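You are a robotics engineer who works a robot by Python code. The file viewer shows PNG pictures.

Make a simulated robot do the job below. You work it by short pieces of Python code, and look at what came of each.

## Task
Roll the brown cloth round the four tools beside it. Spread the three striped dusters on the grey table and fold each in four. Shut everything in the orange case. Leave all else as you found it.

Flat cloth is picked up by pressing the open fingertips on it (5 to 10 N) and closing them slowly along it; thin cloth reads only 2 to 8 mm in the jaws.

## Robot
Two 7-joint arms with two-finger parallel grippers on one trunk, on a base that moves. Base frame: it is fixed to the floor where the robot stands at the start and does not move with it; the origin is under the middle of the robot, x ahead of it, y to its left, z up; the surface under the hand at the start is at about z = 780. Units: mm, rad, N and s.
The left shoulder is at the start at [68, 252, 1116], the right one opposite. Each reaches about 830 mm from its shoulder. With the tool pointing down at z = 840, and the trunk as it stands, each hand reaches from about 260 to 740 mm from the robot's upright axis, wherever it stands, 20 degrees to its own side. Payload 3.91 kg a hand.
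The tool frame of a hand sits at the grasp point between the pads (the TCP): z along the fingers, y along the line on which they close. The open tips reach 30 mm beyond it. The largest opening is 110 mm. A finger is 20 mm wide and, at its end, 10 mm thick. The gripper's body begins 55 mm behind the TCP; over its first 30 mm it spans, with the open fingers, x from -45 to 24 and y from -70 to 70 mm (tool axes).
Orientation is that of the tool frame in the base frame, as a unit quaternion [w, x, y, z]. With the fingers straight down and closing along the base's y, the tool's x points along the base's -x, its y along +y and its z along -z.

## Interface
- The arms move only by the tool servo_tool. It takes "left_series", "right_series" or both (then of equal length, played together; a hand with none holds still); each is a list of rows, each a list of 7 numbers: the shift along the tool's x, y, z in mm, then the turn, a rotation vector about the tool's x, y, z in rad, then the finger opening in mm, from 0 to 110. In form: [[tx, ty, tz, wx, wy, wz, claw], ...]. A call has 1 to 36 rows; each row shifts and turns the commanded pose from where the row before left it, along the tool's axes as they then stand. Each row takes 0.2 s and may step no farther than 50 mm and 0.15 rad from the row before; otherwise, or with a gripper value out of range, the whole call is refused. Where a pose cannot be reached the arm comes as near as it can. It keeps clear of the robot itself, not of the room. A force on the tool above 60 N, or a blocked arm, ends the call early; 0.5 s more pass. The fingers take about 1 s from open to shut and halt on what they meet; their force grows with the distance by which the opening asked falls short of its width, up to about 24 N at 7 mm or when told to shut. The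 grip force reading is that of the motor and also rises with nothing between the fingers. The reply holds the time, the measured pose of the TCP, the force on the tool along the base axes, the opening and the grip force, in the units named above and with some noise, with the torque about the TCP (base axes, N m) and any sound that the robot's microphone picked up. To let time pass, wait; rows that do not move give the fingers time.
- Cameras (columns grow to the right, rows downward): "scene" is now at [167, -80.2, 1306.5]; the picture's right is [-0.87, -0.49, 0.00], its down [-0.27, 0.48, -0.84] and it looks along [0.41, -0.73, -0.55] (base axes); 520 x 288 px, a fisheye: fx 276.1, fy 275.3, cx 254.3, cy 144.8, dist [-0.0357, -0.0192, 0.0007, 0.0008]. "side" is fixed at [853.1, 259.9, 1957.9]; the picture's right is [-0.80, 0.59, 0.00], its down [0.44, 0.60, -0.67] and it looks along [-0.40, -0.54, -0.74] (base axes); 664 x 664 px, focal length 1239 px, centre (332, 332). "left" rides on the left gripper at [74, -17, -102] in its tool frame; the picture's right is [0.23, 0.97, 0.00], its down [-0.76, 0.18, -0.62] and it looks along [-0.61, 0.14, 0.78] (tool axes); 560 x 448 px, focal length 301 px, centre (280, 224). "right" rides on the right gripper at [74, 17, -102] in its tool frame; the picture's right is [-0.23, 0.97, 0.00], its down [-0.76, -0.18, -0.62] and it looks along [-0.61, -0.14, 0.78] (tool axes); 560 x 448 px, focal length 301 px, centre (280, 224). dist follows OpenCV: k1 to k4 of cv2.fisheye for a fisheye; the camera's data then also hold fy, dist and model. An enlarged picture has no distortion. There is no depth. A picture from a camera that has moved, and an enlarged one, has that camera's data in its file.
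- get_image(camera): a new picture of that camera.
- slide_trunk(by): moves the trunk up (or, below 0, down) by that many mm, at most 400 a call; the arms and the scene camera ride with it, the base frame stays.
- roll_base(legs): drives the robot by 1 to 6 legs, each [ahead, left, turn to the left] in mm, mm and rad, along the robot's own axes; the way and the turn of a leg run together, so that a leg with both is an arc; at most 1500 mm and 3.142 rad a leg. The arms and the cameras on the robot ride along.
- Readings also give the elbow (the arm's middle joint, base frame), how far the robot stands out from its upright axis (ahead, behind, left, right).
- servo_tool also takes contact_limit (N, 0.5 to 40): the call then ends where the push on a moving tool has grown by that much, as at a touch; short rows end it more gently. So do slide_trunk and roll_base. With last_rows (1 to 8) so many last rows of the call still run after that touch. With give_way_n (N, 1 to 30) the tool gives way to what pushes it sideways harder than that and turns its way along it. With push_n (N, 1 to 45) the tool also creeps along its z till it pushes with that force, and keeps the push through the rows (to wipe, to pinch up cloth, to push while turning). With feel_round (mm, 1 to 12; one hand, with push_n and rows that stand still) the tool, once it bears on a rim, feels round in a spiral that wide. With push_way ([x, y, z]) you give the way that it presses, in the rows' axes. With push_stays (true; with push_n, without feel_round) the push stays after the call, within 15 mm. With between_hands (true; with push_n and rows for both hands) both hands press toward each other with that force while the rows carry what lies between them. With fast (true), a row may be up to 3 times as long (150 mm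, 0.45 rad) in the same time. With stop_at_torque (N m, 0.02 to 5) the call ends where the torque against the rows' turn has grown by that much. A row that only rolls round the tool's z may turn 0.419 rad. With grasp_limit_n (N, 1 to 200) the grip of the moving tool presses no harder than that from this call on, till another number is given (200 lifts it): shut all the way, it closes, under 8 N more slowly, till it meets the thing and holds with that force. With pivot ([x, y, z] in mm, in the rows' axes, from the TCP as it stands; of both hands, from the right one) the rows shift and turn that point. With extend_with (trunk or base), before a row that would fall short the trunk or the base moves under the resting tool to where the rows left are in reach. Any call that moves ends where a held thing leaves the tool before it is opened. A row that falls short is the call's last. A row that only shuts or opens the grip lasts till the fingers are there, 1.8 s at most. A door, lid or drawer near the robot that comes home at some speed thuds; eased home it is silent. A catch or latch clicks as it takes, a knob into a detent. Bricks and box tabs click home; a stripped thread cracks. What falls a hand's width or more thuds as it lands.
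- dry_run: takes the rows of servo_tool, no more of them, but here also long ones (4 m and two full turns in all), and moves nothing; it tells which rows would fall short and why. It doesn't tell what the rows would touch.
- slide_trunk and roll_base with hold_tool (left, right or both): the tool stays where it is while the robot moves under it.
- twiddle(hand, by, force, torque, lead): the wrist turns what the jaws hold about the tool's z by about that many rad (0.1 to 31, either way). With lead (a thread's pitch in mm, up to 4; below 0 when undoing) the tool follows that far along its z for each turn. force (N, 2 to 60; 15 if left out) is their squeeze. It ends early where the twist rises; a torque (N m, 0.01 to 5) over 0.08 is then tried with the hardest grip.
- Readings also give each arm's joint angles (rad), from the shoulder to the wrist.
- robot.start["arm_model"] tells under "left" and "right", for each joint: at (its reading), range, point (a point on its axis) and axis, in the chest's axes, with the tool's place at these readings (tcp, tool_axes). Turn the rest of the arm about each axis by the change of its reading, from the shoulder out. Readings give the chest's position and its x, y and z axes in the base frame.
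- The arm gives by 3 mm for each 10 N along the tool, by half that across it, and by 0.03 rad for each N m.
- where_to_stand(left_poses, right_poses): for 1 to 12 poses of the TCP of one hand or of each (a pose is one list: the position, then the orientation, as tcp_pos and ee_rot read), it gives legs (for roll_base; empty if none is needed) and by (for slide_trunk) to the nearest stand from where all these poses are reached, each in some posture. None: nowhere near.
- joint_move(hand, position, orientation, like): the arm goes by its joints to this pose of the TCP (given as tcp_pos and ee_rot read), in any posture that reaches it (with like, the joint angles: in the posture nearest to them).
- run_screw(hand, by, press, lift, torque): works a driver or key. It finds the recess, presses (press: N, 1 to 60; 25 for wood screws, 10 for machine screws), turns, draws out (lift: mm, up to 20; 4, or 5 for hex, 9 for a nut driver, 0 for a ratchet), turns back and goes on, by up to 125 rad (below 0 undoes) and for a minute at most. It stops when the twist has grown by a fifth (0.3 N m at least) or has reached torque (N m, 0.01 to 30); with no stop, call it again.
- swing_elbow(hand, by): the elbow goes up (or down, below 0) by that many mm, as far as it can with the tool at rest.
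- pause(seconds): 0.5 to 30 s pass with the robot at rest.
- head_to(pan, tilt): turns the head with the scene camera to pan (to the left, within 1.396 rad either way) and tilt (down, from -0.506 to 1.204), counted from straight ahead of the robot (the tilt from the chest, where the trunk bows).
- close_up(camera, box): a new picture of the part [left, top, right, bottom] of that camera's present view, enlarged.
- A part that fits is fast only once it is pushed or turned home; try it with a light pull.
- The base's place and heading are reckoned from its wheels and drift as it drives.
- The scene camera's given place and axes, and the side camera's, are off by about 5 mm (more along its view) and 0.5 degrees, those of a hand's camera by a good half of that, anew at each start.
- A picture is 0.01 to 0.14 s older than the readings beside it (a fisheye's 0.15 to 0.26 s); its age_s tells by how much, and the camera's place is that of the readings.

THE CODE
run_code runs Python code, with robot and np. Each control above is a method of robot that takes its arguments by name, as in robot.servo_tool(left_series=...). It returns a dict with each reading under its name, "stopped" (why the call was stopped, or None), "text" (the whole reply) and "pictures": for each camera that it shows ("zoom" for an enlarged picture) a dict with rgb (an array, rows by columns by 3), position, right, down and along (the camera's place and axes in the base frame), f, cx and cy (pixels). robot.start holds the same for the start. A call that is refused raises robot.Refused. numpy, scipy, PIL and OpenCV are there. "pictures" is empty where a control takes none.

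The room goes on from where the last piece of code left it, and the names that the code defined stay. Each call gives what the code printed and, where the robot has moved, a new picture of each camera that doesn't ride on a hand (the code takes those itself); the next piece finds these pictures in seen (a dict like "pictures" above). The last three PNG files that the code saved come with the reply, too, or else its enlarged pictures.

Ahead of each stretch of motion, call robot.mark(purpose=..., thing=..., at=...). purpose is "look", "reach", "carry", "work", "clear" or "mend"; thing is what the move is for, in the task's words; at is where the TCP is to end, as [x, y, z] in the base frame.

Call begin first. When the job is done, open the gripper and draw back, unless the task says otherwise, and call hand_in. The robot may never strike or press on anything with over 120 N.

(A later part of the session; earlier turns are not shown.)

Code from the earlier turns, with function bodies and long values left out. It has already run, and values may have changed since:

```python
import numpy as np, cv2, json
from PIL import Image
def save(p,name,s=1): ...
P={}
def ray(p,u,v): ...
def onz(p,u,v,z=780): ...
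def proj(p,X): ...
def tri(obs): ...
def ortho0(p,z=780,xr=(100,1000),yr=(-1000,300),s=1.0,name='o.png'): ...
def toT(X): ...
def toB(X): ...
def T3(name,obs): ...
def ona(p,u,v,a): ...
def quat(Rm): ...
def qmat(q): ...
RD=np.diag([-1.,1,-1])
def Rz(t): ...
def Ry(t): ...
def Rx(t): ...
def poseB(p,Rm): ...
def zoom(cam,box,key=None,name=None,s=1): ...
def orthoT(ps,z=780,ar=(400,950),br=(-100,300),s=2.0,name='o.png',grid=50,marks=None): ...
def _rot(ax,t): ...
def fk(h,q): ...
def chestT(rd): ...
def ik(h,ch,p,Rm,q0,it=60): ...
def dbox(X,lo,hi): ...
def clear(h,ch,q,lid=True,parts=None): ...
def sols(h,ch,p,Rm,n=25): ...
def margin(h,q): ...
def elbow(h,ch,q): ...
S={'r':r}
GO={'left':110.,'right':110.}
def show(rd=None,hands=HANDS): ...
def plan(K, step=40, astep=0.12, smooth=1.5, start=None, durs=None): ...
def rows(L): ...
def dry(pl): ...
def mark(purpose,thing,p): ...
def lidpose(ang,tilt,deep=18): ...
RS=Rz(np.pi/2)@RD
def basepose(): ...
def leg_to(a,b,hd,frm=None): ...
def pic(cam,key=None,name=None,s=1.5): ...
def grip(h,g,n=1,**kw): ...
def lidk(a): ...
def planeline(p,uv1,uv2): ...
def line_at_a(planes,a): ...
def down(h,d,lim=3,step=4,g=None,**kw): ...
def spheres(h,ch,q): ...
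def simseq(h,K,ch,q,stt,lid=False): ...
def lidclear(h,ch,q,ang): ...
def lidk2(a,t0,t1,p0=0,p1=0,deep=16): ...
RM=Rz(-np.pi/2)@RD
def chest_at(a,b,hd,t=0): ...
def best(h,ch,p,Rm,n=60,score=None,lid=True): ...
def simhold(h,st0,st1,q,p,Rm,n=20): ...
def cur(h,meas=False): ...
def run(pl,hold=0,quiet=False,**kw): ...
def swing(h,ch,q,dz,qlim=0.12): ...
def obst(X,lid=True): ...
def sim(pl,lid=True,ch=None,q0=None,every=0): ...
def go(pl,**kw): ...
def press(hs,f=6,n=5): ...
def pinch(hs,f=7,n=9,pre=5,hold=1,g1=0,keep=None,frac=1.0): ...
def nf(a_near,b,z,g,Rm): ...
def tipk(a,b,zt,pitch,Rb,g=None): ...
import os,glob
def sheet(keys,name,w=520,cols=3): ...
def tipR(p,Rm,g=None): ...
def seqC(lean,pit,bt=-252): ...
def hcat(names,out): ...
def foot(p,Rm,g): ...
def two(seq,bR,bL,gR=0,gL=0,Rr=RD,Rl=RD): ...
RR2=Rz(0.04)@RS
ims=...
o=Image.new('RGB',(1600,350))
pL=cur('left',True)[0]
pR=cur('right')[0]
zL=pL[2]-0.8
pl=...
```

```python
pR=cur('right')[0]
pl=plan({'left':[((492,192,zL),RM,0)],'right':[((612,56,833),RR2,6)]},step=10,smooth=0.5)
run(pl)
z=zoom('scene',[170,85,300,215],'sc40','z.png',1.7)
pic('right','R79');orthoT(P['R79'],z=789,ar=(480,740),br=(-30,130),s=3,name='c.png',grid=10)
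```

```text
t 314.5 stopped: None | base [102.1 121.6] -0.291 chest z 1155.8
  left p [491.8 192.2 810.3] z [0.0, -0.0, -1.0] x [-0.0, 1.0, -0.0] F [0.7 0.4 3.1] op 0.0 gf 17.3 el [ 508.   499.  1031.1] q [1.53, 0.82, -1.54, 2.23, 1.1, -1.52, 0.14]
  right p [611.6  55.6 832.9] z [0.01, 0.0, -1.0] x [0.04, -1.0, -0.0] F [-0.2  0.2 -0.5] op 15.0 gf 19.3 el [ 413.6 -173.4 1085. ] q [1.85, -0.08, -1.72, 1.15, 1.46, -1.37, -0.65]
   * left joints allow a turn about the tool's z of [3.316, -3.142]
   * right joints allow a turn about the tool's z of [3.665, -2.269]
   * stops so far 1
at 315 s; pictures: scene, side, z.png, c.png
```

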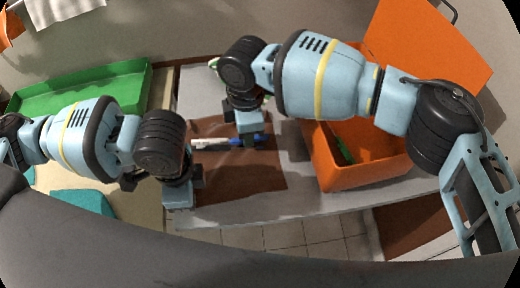

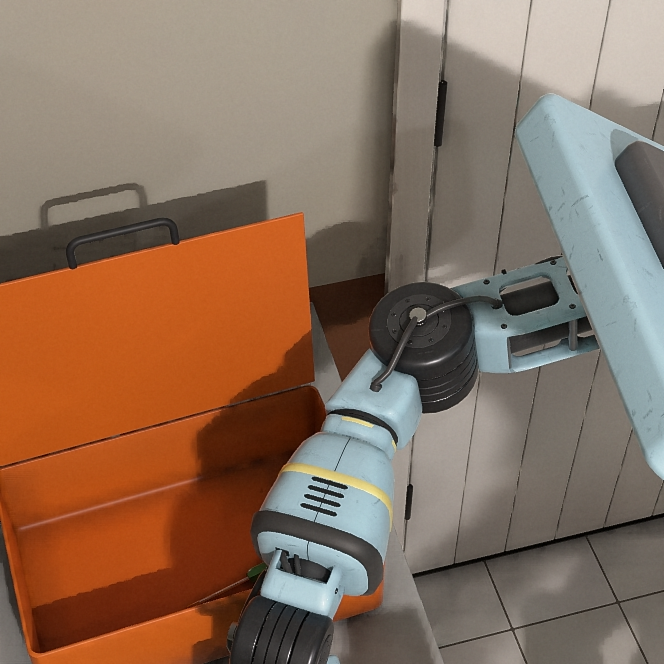

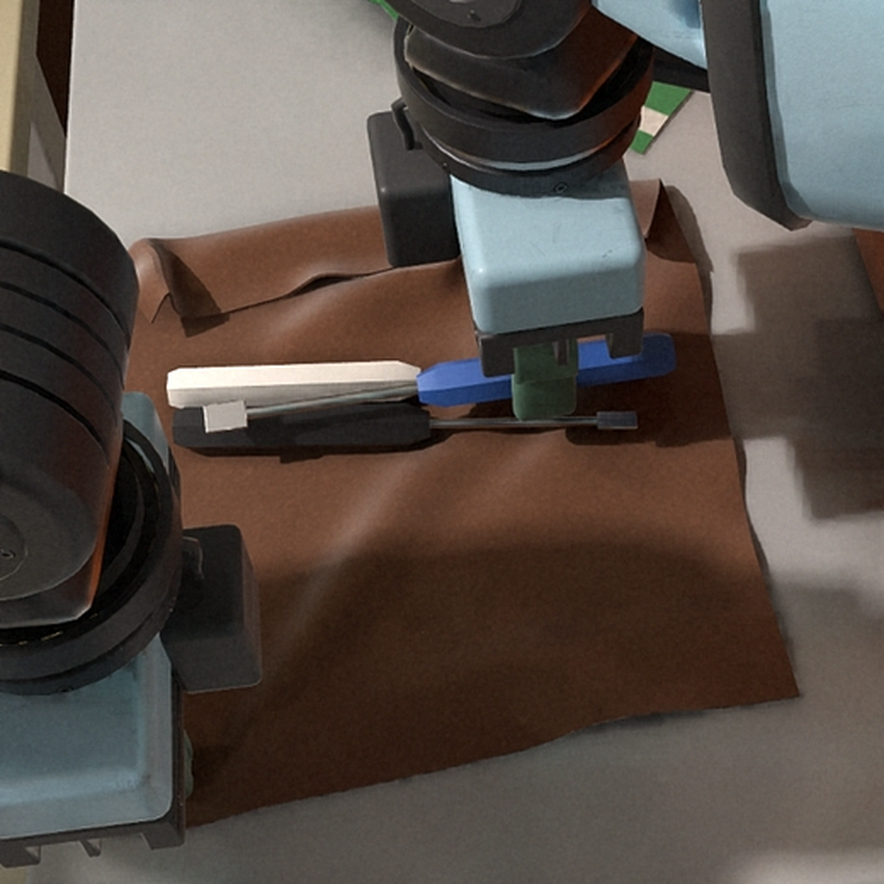

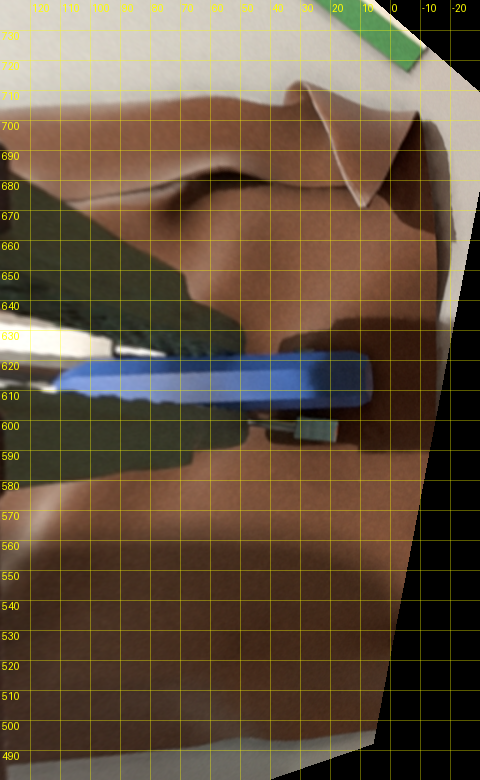

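```python
mark('carry','blue tool',(609,56,825))
RR3=Rz(-0.06)@RS
run(plan({'right':[((609,56,825),RR3,6)]},step=6,smooth=0.5),quiet=True)
grip('right',26)
# green tool from the side and head pictures
sd=P['sd_r11'];sc=P['sc30']
for nm,uv in [('butt',(531,465)),('neck',(414,520)),('tip',(312,568))]:
    print(nm,onz(sd,uv[0],uv[1],791))
print(onz(sc,232*1/1.3,442/1.3,791),onz(sc,163/1.3,375/1.3,791))
```

```text
t 316.1 stopped: None | base [102.1 121.6] -0.291 chest z 1155.8
  right p [609.1  56.  825.3] z [0.0, 0.0, -1.0] x [-0.06, -1.0, 0.0] F [-0.3  0.2 -0.2] op 26.0 gf 0.0 el [ 412.4 -172.7 1079.9] q [1.83, -0.08, -1.72, 1.14, 1.45, -1.37, -0.56]
   * left_mean force [0.55, -0.02, 2.96]
   * right_mean force [-0.16, 0.29, -0.27]
   * right joints allow a turn about the tool's z of [3.491, -2.443]
   * stops so far 1
butt [ 425.2 -340.7  791. ]
neck [ 510.7 -352.3  791. ]
tip [ 582.4 -361.9  791. ]
[ 507.6 -355.6  791. ] [ 578.4 -363.2  791. ]
at 316 s; pictures: scene, side
```

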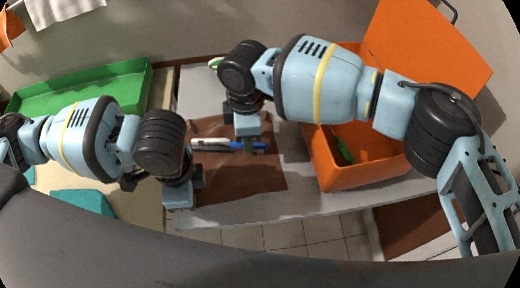

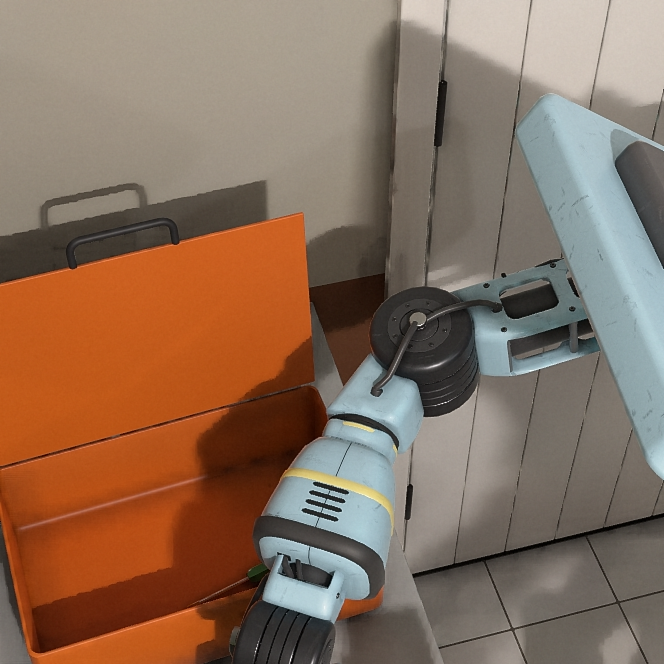

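```python
def onT(p,u,v,z): return toT(onz(p,u,v,z))
B,N,Tp=[onT(sd,u,v,791) for u,v in [(531,465),(414,520),(312,568)]];print(B,N,Tp)
d=(N-B)/np.linalg.norm(N-B);yw=np.arctan2(d[1],d[0]);G=N-d*26;print(G,yw)
RG=Rz(yw)@Ry(0.1)@Rx(0.0)@RD
KR=[((607,52,865),RR3,30),((590,-20,945),Rz(0.8)@RD,34),((G[0],G[1],945),RG,36),((G[0],G[1],860),RG,36)]
KL=[((495,200,840),RM,10),((560,260,890),RM,30),(None,None,None),(None,None,None)]
pl=plan({'right':KR,'left':KL},step=[20,30,30,22],astep=0.14)
sim(pl,every=4)
print(clear('right',chestT(S['r']),ik('right',chestT(S['r']),(G[0],G[1],817),RG,[1.9,0.3,-1.7,1.3,1.5,-1.4,0.4])[0]))
```

```text
[ 518.5 -167.5  791. ] [ 602.5 -148.   791. ] [ 672.9 -131.5  791. ]
[ 577.2 -153.9  791. ] 0.22886731984883807
    right 0 True [609.1  56.  825.3] el [ 412.2 -172.8 1080.1] [1.83, -0.08, -1.72, 1.15, 1.45, -1.37, -0.56] (39, 'caseL', 'cam')
    right 4 True [602.9  34.5 884.4] el [ 411.6 -205.1 1112.2] [1.92, 0.02, -1.66, 1.3, 1.5, -1.45, -0.34] (80, 'caseL', 'cam')
    right 8 True [589.7 -26.4 942.7] el [ 394.6 -264.  1143. ] [2.01, 0.2, -1.6, 1.47, 1.57, -1.54, 0.19] (52, 'lid', 'elbow')
    right 12 True [ 578.4 -141.   943.5] el [ 356.  -331.6 1145.6] [2.02, 0.43, -1.61, 1.51, 1.62, -1.61, 0.5] (41, 'lid', 'fore')
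    right 16 True [ 577.2 -153.9  867.7] el [ 352.5 -332.5 1108.5] [1.91, 0.44, -1.67, 1.46, 1.53, -1.5, 0.51] (27, 'lid', 'fore')
    right 17 True [ 577.2 -153.9  860. ] el [ 352.6 -331.6 1104.7] [1.9, 0.44, -1.68, 1.46, 1.52, -1.49, 0.51] (23, 'caseL', 'body')
 sim right worst (23, 'caseL', 'body', 17) arm (27, 'lid', 'fore', 16) ok True q [1.9, 0.44, -1.68, 1.46, 1.52, -1.49, 0.51]
    left 0 True [492.  192.  809.2] el [ 508.1  498.7 1030.3] [1.53, 0.82, -1.54, 2.23, 1.1, -1.51, 0.14] (83, 'table', 'body')
    left 4 True [510.8 214.6 852.1] el [ 504.4  522.8 1058.4] [1.61, 0.91, -1.48, 2.27, 1.23, -1.55, 0.07] (126, 'table', 'body')
    left 8 True [558.1 258.3 888.6] el [ 486.7  558.7 1088.5] [1.69, 1.05, -1.41, 2.2, 1.36, -1.56, -0.14] (163, 'cream', 'body')
    left 12 True [560. 260. 890.] el [ 486.2  559.6 1089.4] [1.69, 1.05, -1.41, 2.2, 1.36, -1.56, -0.15] (164, 'cream', 'body')
    left 16 True [560. 260. 890.] el [ 486.2  559.6 1089.4] [1.69, 1.05, -1.41, 2.2, 1.36, -1.56, -0.15] (164, 'cream', 'body')
    left 17 True [560. 260. 890.] el [ 486.2  559.6 1089.4] [1.69, 1.05, -1.41, 2.2, 1.36, -1.56, -0.15] (164, 'cream', 'body')
 sim left worst (83, 'table', 'body', 0) arm (156, 'cream', 'fore', 0) ok True q [1.69, 1.05, -1.41, 2.2, 1.36, -1.56, -0.15]
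(6, 'caseL', 'body')
at 316 s; pictures: none, as the robot has not moved
```

```python
RG=Rz(0.2)@Ry(0.16)@RD
mark('reach','green tool',(582,-154,817))
KR=[((607,52,865),RR3,30),((590,-20,945),Rz(0.8)@RD,34),tipR((577,-154,915),RG,34),tipR((577,-154,825),RG,34)]
pl=plan({'right':KR,'left':KL},step=[20,30,30,22],astep=0.14)
go(pl)
pic('right','R80','r.png',1.3)
p,Rm,g=cur('right');orthoT(P['R80'],z=791,ar=(500,690),br=(-220,-70),s=4,name='c.png',grid=10,marks=foot(p,Rm,g))
z=zoom('scene',[170,85,300,215],'sc41','z.png',1.7)
```

```text
sim right worst (17, 'caseL', 'body', 18) arm (33, 'lid', 'fore', 17) ok True q [1.89, 0.39, -1.69, 1.37, 1.56, -1.52, 0.49]
 sim left worst (83, 'table', 'body', 0) arm (156, 'cream', 'fore', 0) ok True q [1.69, 1.05, -1.41, 2.2, 1.36, -1.56, -0.15]
dry 18 rows: every row is in reach
t 320.4 stopped: None | base [102.1 121.6] -0.291 chest z 1155.2
  right p [ 580.9 -153.2  854.9] z [-0.16, -0.03, -0.99] x [-0.97, -0.19, 0.16] F [-0.1  0.1 -0.2] op 35.0 gf 0.0 el [ 361.6 -318.3 1102.9] q [1.9, 0.39, -1.7, 1.37, 1.57, -1.52, 0.49]
  left p [559.4 260.6 889.5] z [0.0, -0.0, -1.0] x [-0.0, 1.0, -0.0] F [-0.3  0.6 -0.2] op 28.5 gf 0.1 el [ 485.3  560.9 1090.1] q [1.7, 1.06, -1.42, 2.2, 1.36, -1.56, -0.14]
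   * left joints allow a turn about the tool's z of [2.793, -3.142]
   * right joints allow a turn about the tool's z of [2.443, -3.491]
   * stops so far 1
at 320 s; pictures: scene, side, r.png, c.png, z.png
```

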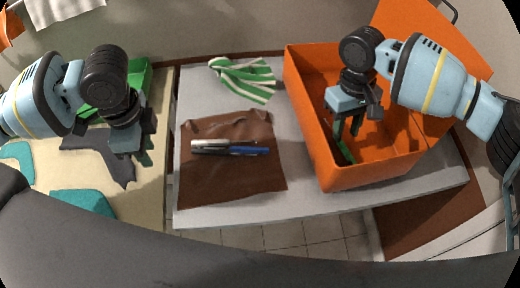

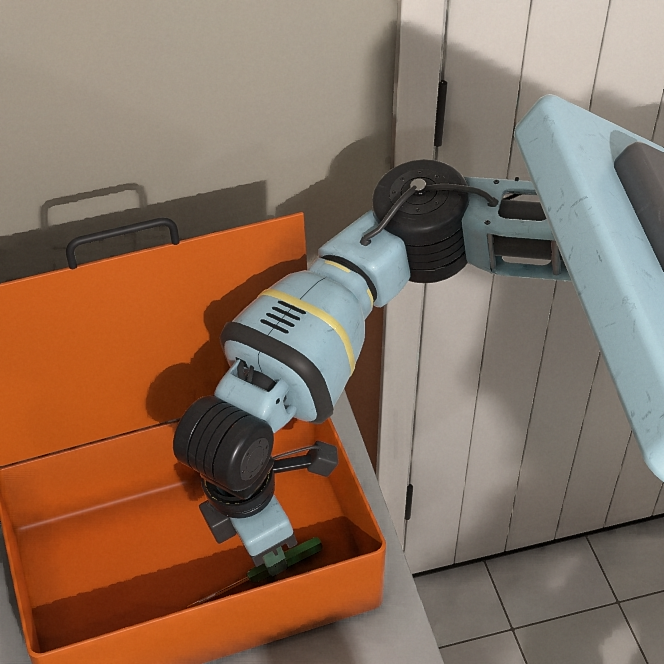

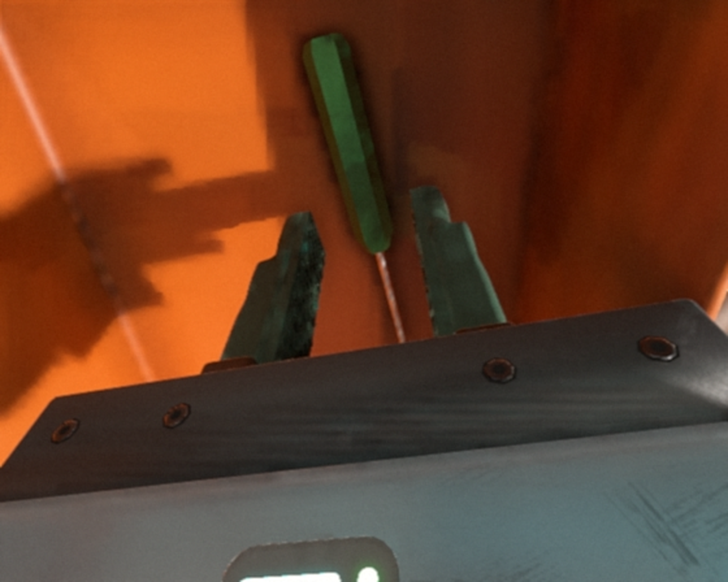

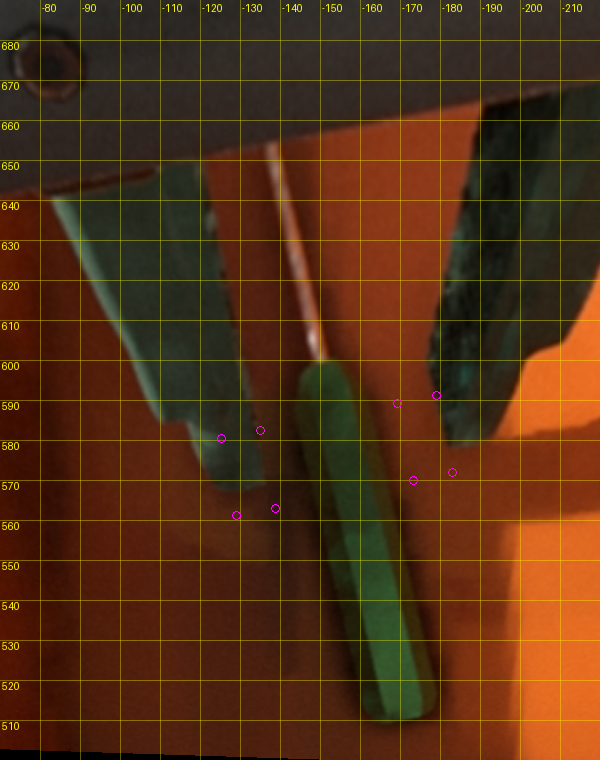

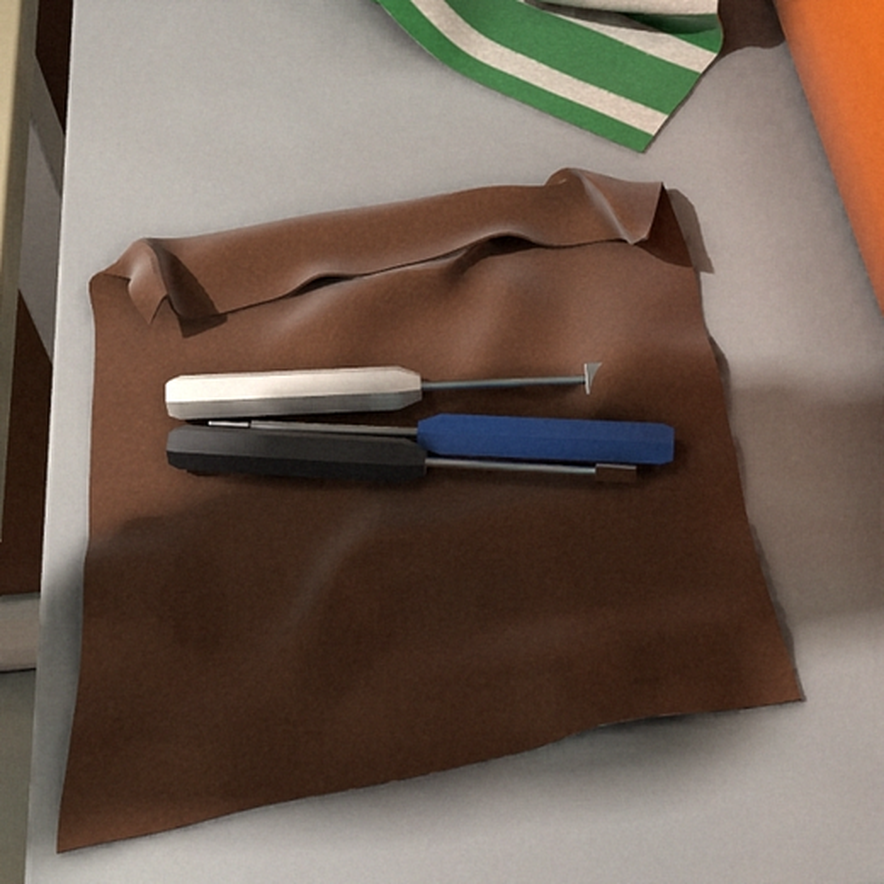

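```python
run(plan({'right':[tipR((574,-156,800),RG,34)]},step=10,smooth=0.5),quiet=True)
run(plan({'right':[tipR((574,-156,787.5),RG,34)]},step=4.5,smooth=0),contact_limit=3)
S['r']=robot.servo_tool(right_series=[[0,0,0,0,0,0,6.0]]);GO['right']=6;show(S['r'],['right'])
orthoT(P['sc41'],z=789,ar=(450,740),br=(-50,240),s=3,name='c.png',grid=10)
```

```text
t 322.5 stopped: None | base [102.1 121.6] -0.291 chest z 1156.0
  right p [ 578.4 -155.   816.2] z [-0.15, -0.03, -0.99] x [-0.97, -0.19, 0.15] F [-0.3  0.2 -0.2] op 35.0 gf 0.1 el [ 360.2 -314.7 1085.7] q [1.84, 0.38, -1.73, 1.34, 1.53, -1.45, 0.48]
   * right joints allow a turn about the tool's z of [2.443, -3.491]
   * stops so far 1
t 323.1 stopped: None | base [102.1 121.6] -0.291 chest z 1156.0
  right p [ 578.3 -155.   816.2] z [-0.15, -0.03, -0.99] x [-0.97, -0.19, 0.15] F [-0.4  0.4 -0.2] op 16.8 gf 23.7 el [ 360.2 -314.7 1085.7] q [1.84, 0.38, -1.73, 1.34, 1.53, -1.45, 0.48]
   * left_mean force [-0.41, 0.62, 0.09]
   * right_mean force [-0.17, 0.38, -0.21]
   * right joints allow a turn about the tool's z of [2.443, -3.491]
   * stops so far 1
at 323 s; pictures: scene, side, c.png
```

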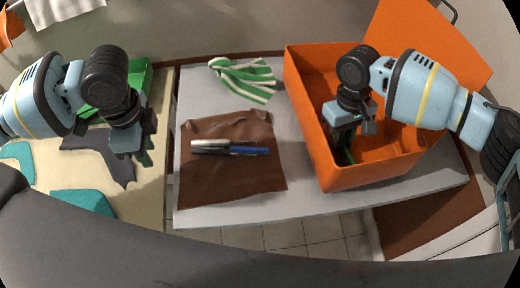

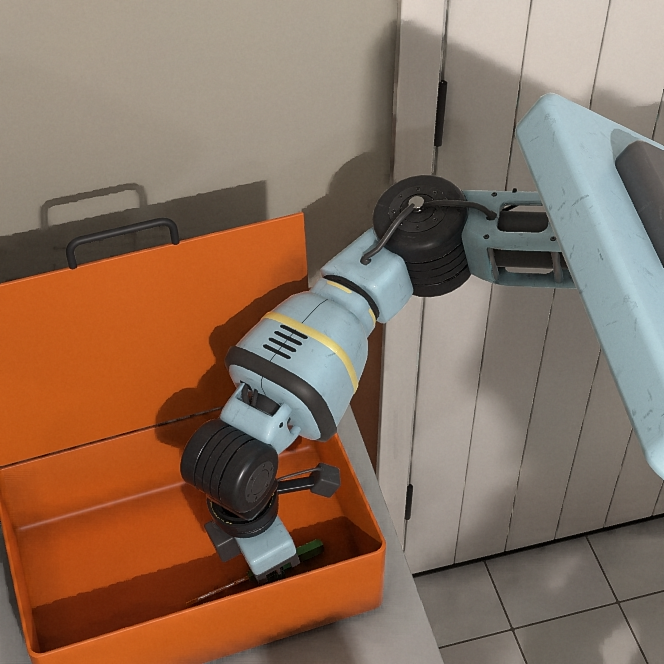

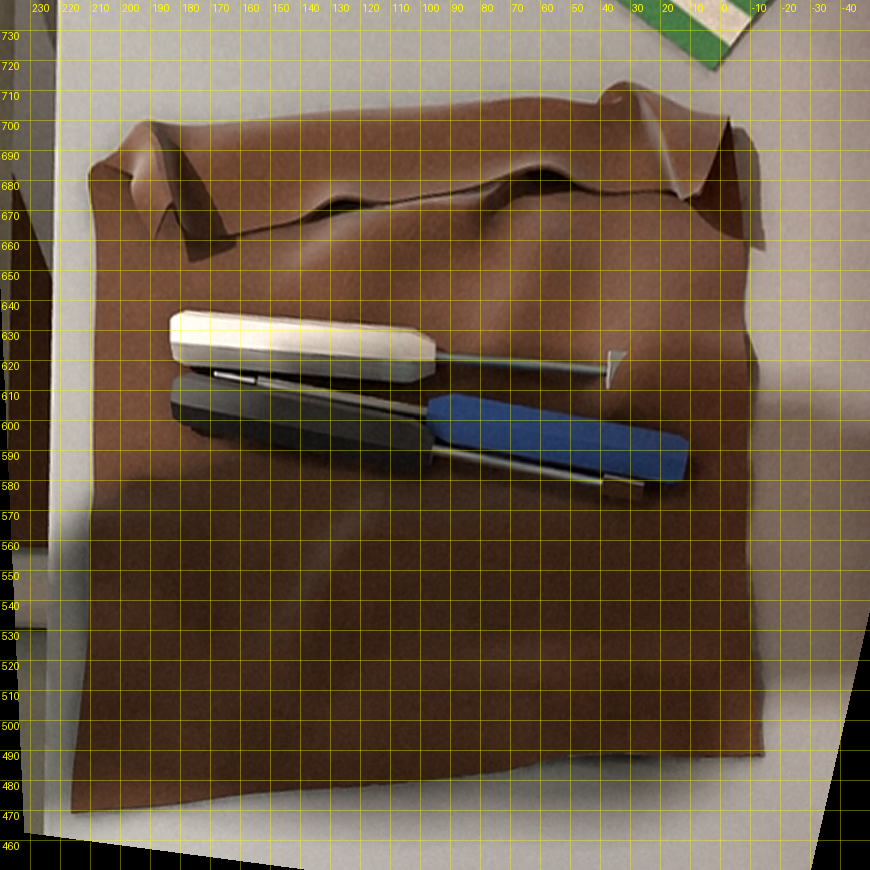

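```python
RP=Rz(np.pi/2-0.1)@Ry(0.16)@RD
mark('carry','green tool',tipR((609,69,799),RP)[0])
K=[tipR((578,-154,915),RG,6),tipR((595,-40,930),Rz(0.8)@Ry(0.16)@RD,6),tipR((606,62,860),RP,6),tipR((608,69,815),RP,6)]
pl=plan({'right':K},step=[24,30,30,16],astep=0.13)
go(pl)
pic('right','R81','r.png',1.3)
p,Rm,g=cur('right');orthoT(P['R81'],z=790,ar=(550,670),br=(-20,120),s=5,name='c.png',grid=10,marks=foot(p,Rm,g))
```

```text
sim right worst (8, 'caseL', 'body', 0) arm (30, 'lid', 'fore', 0) ok True q [1.88, -0.22, -1.77, 1.03, 1.46, -1.5, -0.49]
dry 20 rows: every row is in reach
t 327.6 stopped: None | base [102.1 121.6] -0.291 chest z 1155.4
  right p [608.2  74.3 844.7] z [-0.02, -0.16, -0.99] x [-0.09, -0.98, 0.16] F [-0.3  0.2 -0.6] op 16.8 gf 23.8 el [ 418.4 -126.7 1099.2] q [1.89, -0.22, -1.77, 1.03, 1.48, -1.5, -0.49]
   * right joints allow a turn about the tool's z of [3.491, -2.443]
   * stops so far 1
at 328 s; pictures: scene, side, r.png, c.png
```

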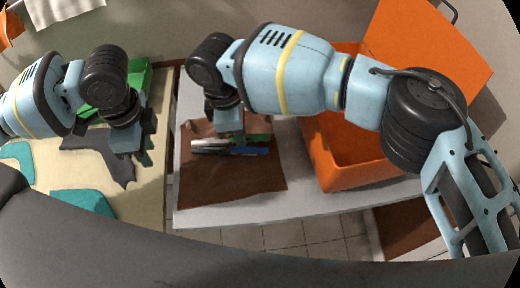

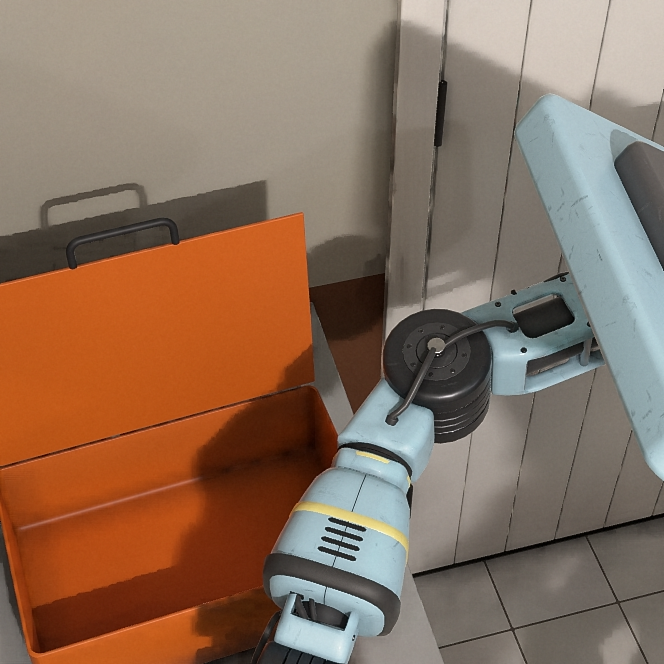

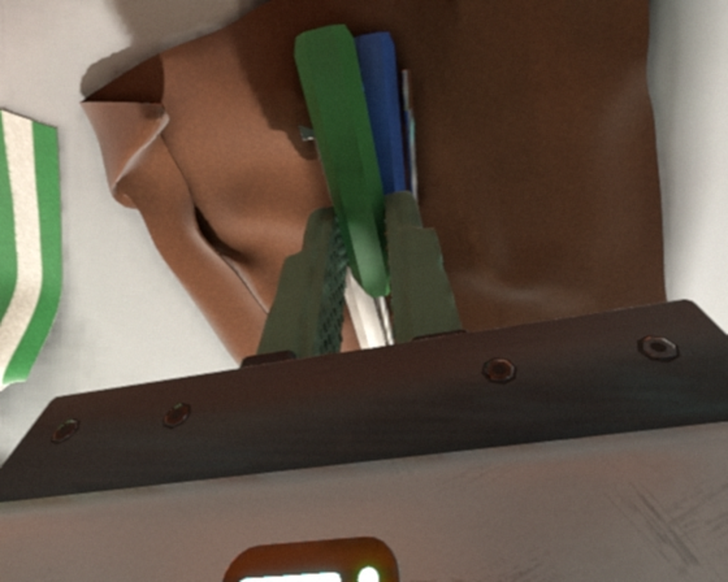

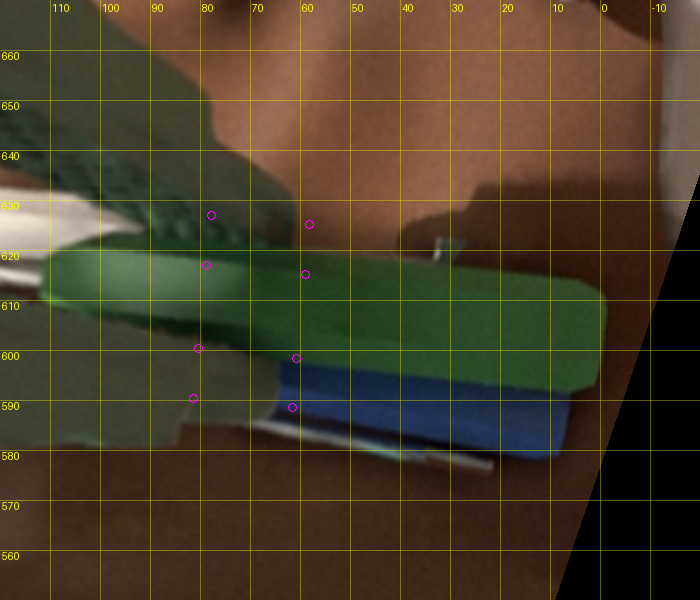

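```python
run(plan({'right':[tipR((611,66,799),RP,6)]},step=4.5,smooth=0),contact_limit=2)
p0=cur('right')[0]
mark('reach','brown cloth',(685,18,830))
KR=[(p0,RP,27),(p0+[2,2,28],RP,30),((668,20,880),Ry(-0.2)@RD,44)]
KL=[((575,255,890),Rz(0.3)@RM,34),((600,240,888),Rz(0.6)@RM,38),((660,195,880),Ry(-0.2)@RD,44)]
pl=plan({'right':KR,'left':KL},step=[20,20,25],durs=[1.5,None,None],astep=0.17,smooth=1)
go(pl)
pic('right','R82','r.png',1.3);pic('left','L33','l.png',1.3)
z=zoom('scene',[170,85,300,215],'sc42','z.png',1.7)
```

```text
t 328.8 stopped: None | base [102.1 121.6] -0.291 chest z 1155.4
  right p [611.9  70.7 828.5] z [-0.01, -0.17, -0.99] x [-0.1, -0.98, 0.17] F [-0.3  0.5 -0.5] op 16.8 gf 23.5 el [ 416.  -123.2 1089. ] q [1.86, -0.23, -1.79, 0.99, 1.45, -1.48, -0.51]
   * right joints allow a turn about the tool's z of [3.491, -2.443]
   * stops so far 1
 sim right worst (49, 'caseL', 'body', 14) arm (90, 'lid', 'elbow', 14) ok True q [1.91, -0.01, -1.66, 1.15, 1.34, -1.32, 0.91]
 sim left worst (150, 'table', 'body', 13) arm (211, 'cream', 'fore', 14) ok True q [1.65, 0.79, -1.34, 1.88, 1.12, -1.56, 1.34]
dry 14 rows: every row is in reach
Traceback (most recent call last):
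  File "code140", line 7, in <module>
    go(pl)
    ~~^^^^
  File "code55", line 29, in go
    return run(pl,**kw)
  File "code49", line 15, in run
    rd=robot.servo_tool(**{h+'_series':v[i:i+36] for h,v in rs.items()},**kw);S['r']=rd
Refused: row 2 steps farther than a row can; nothing moved
at 329 s; pictures: scene, side
```

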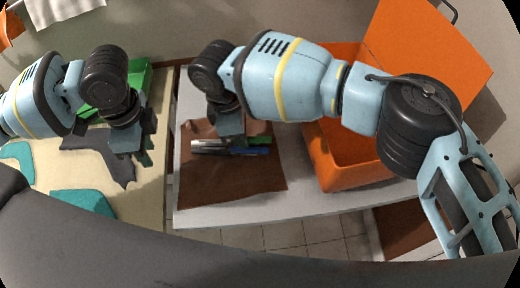

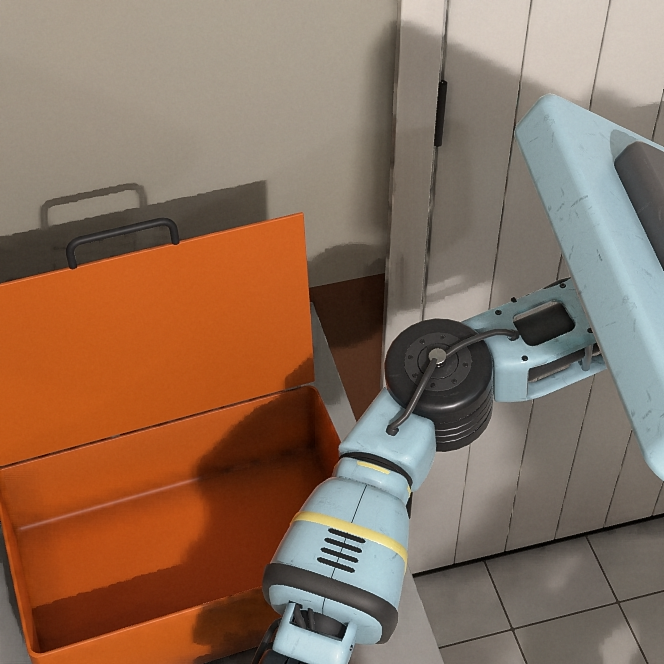

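```python
pl=plan({'right':KR,'left':KL},step=[20,20,25],durs=[1.5,None,None],astep=0.14,smooth=1)
go(pl)
pic('right','R82','r.png',1.3);pic('left','L33','l.png',1.3)
z=zoom('scene',[170,85,300,215],'sc42','z.png',1.7)
```

```text
sim right worst (49, 'caseL', 'body', 17) arm (91, 'lid', 'elbow', 17) ok True q [1.91, -0.01, -1.66, 1.15, 1.34, -1.32, 0.91]
 sim left worst (150, 'table', 'body', 16) arm (211, 'cream', 'fore', 16) ok True q [1.65, 0.79, -1.34, 1.88, 1.12, -1.57, 1.34]
dry 17 rows: every row is in reach
t 332.8 stopped: None | base [102.1 121.6] -0.291 chest z 1155.5
  right p [667.   19.5 879.8] z [0.2, 0.0, -0.98] x [-0.98, 0.0, -0.2] F [-0.3  0.1 -0.2] op 44.2 gf 0.0 el [ 412.6 -196.3 1104.2] q [1.9, -0.01, -1.65, 1.16, 1.33, -1.33, 0.91]
  left p [660.5 194.6 880.5] z [0.2, 0.0, -0.98] x [-0.98, -0.0, -0.2] F [-0.2  0.7  0.2] op 42.6 gf 0.1 el [ 525.1  487.3 1062. ] q [1.66, 0.79, -1.34, 1.87, 1.13, -1.57, 1.34]
   * left joints allow a turn about the tool's z of [4.363, -1.745]
   * right joints allow a turn about the tool's z of [2.094, -3.84]
   * stops so far 1
at 333 s; pictures: scene, side, r.png, l.png, z.png
```

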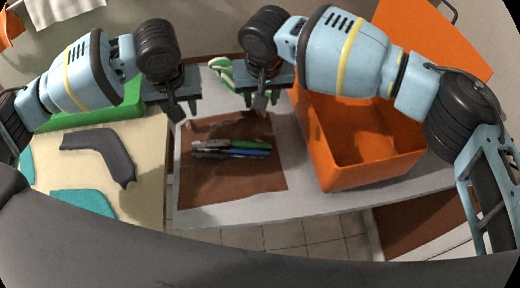

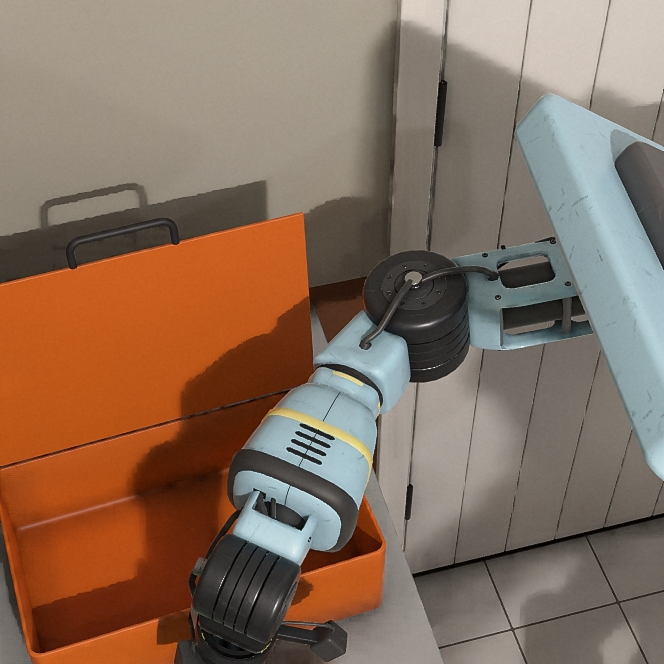

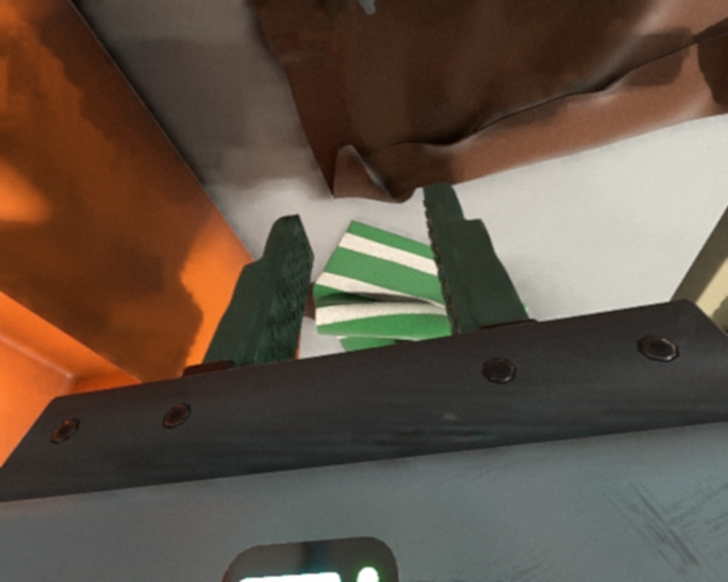

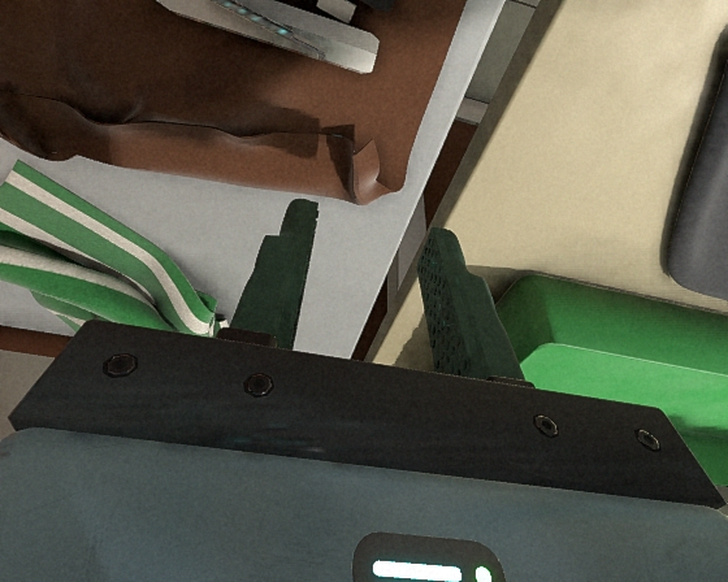

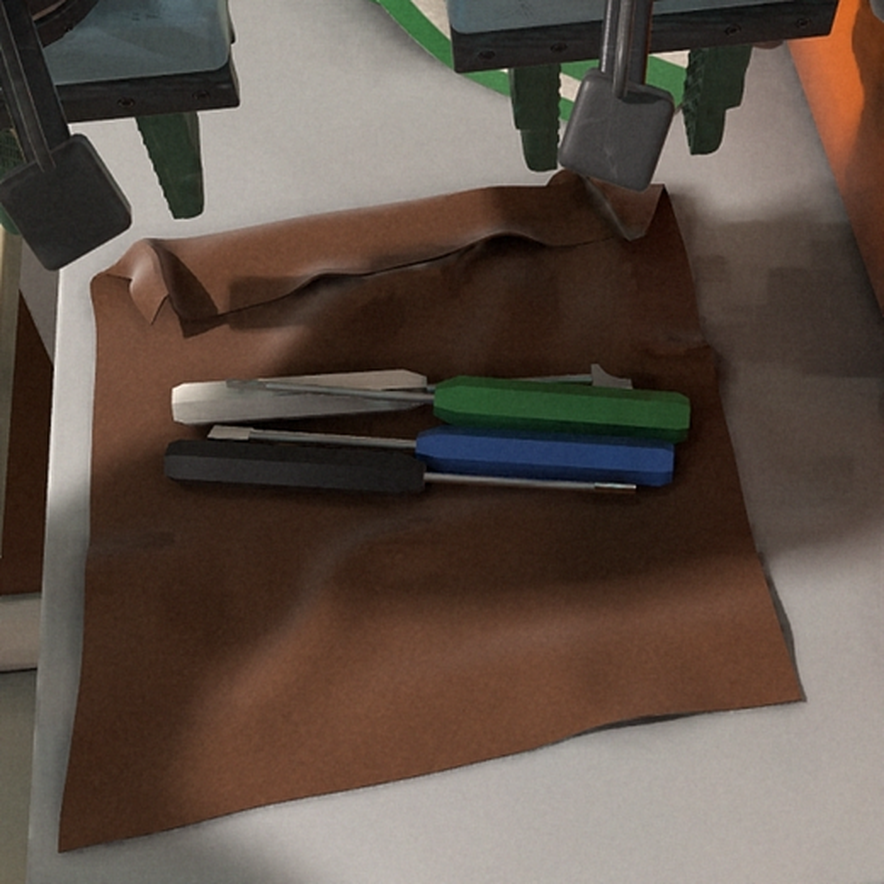

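```python
a=zoom('right',[230,80,350,200],'R83');b=zoom('left',[220,70,340,190],'L34')
c=zoom('scene',[245,100,275,130],'sc43');d=zoom('scene',[178,112,208,142],'sc44')
o=Image.new('RGB',(1000,1000))
for i,k in enumerate(['L34','R83','sc44','sc43']):
    im=Image.fromarray(P[k]['rgb'].astype(np.uint8));print(k,im.size);o.paste(im.resize((500,500),Image.BICUBIC),(500*(i%2),500*(i//2)))
o.save('a.png')
```

```text
L34 (560, 448)
R83 (560, 448)
sc44 (520, 520)
sc43 (520, 520)
at 333 s; pictures: a.png
```

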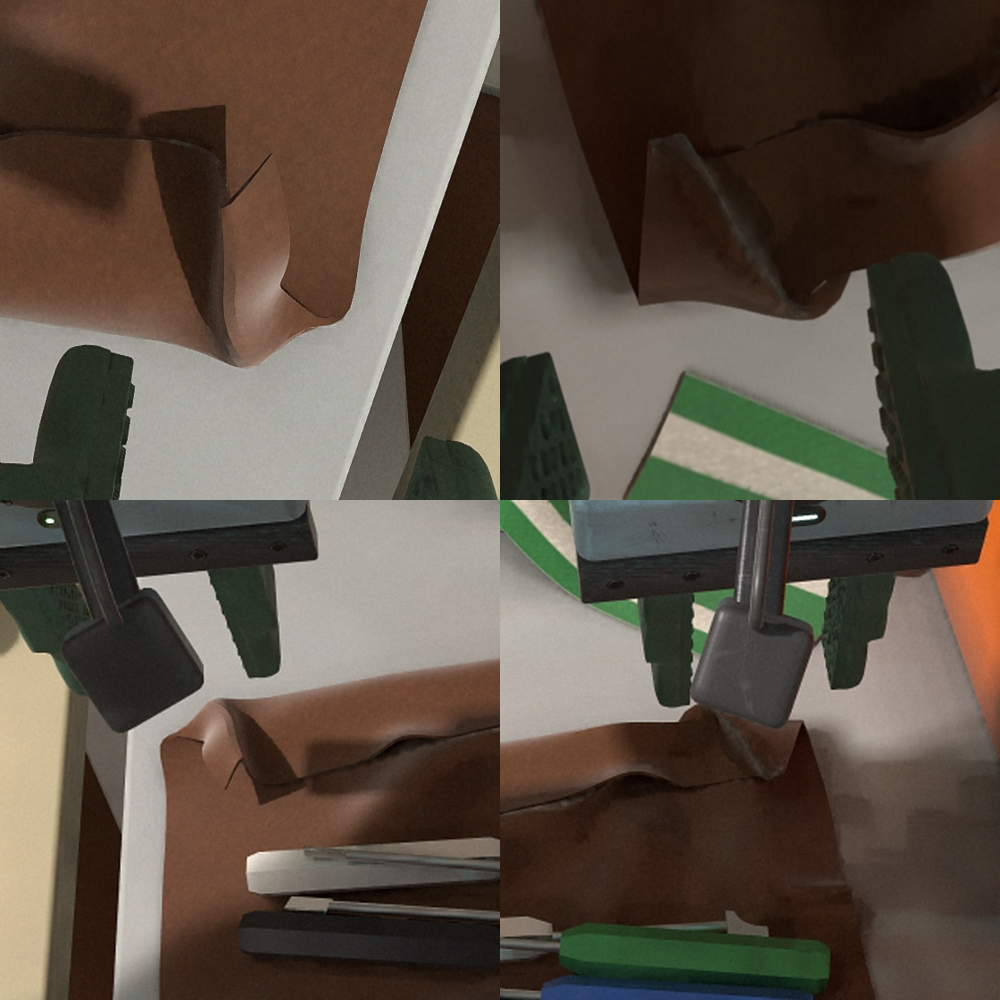

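```python
T3('rtip',[(P['R81'],166/1.3,117/1.3),(P['R83'],170*560/500,138*448/500)])
T3('rback',[(P['R81'],120/1.3,200/1.3),(P['R83'],305*560/500,316*448/500)])
RT2=Ry(-0.25)@RD
kR=tipR((688,19,786),RT2,44);kL=tipR((680,193,786),RT2,44)
orthoT(P['R82'],z=790,ar=(640,730),br=(-30,70),s=6,name='c1.png',grid=10,marks=foot(*kR))
orthoT(P['L33'],z=790,ar=(640,730),br=(140,240),s=6,name='c2.png',grid=10,marks=foot(*kL))
hcat(['c2.png','c1.png'],'c.png');os.remove('c1.png');os.remove('c2.png')
```

```text
rtip [707.3   3.3 720.6] [1.1 1.1]
rback [726.1  31.8 767.8] [0.2 0.2]
at 333 s; pictures: c.png
```

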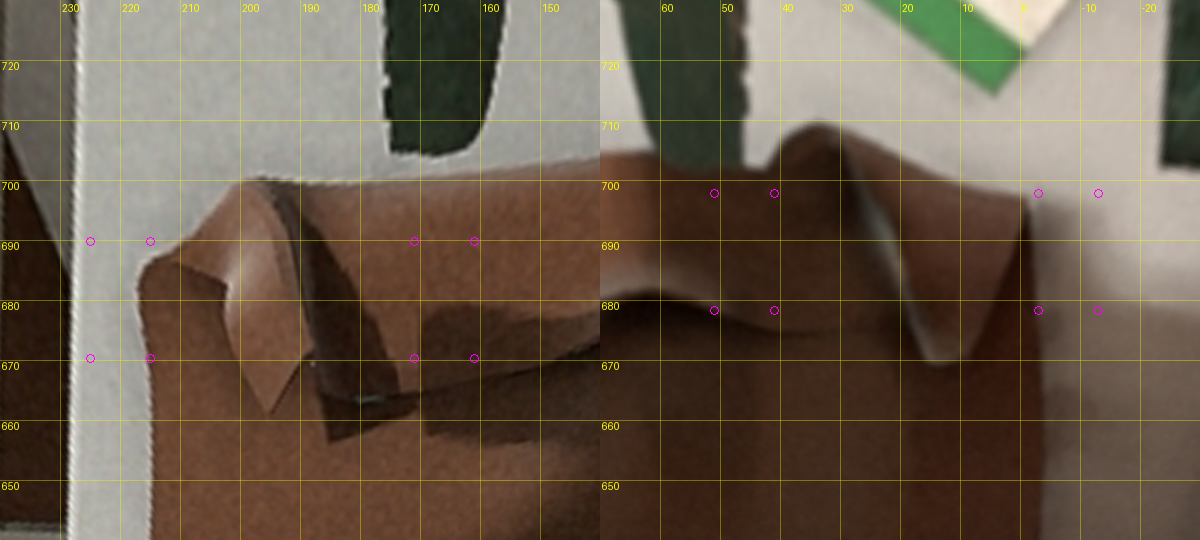

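```python
mark('reach','brown cloth',tipR((682,18,787),RT2)[0])
pl=plan({'right':[tipR((680,18,810),RT2,42),tipR((682,18,787),RT2,42)],'left':[tipR((674,193,810),RT2,42),tipR((676,193,786.5),RT2,42)]},step=[18,9],smooth=1)
go(pl)
rw=[[0,0,0,0,0,0,float(g)] for g in (30,18,8,0,0)]
S['r']=robot.servo_tool(right_series=rw,left_series=rw);GO['right']=GO['left']=0;show(S['r'])
pic('right','R84','r.png',1.3);pic('left','L35','l.png',1.3)
```

```text
sim right worst (21, 'caseL', 'body', 4) arm (59, 'caseL', 'fore', 6) ok True q [1.8, -0.03, -1.71, 1.08, 1.23, -1.19, 0.91]
 sim left worst (84, 'table', 'body', 6) arm (157, 'cream', 'fore', 6) ok True q [1.56, 0.77, -1.41, 1.81, 0.97, -1.43, 1.35]
dry 6 rows: every row is in reach
t 334.4 stopped: None | base [102.1 121.6] -0.291 chest z 1156.5
  right p [674.7  18.7 815.5] z [0.25, -0.01, -0.97] x [-0.97, 0.0, -0.25] F [-0.3  0.2 -0.3] op 41.2 gf 0.1 el [ 408.4 -185.2 1071.9] q [1.8, -0.04, -1.72, 1.07, 1.24, -1.19, 0.91]
  left p [669.1 193.5 815.5] z [0.25, -0.0, -0.97] x [-0.97, -0.0, -0.25] F [-0.1  0.7  0. ] op 42.6 gf 0.2 el [ 517.7  482.2 1032.9] q [1.54, 0.77, -1.4, 1.8, 0.96, -1.43, 1.34]
   * left joints allow a turn about the tool's z of [4.538, -2.793]
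   * right joints allow a turn about the tool's z of [2.618, -3.84]
   * stops so far 1
t 341.1 stopped: None | base [102.1 121.6] -0.291 chest z 1156.5
  left p [669.2 191.6 816.1] z [0.25, -0.01, -0.97] x [-0.97, 0.0, -0.25] F [ 0.4 -3.2  0.1] op 2.3 gf 19.4 el [ 517.7  482.2 1032.9] q [1.54, 0.76, -1.39, 1.8, 0.96, -1.42, 1.34]
  right p [674.   20.9 816.1] z [0.25, 0.0, -0.97] x [-0.97, -0.0, -0.25] F [-0.7  4.1 -0.2] op 2.8 gf 14.9 el [ 408.2 -185.  1071.1] q [1.8, -0.04, -1.71, 1.07, 1.24, -1.19, 0.91]
   * left_mean force [0.26, 0.28, 0.09]
   * right_mean force [-0.08, 0.8, -0.31]
   * left joints allow a turn about the tool's z of [4.538, -2.793]
   * right joints allow a turn about the tool's z of [2.618, -3.84]
   * stops so far 1
at 341 s; pictures: scene, side, r.png, l.png
```

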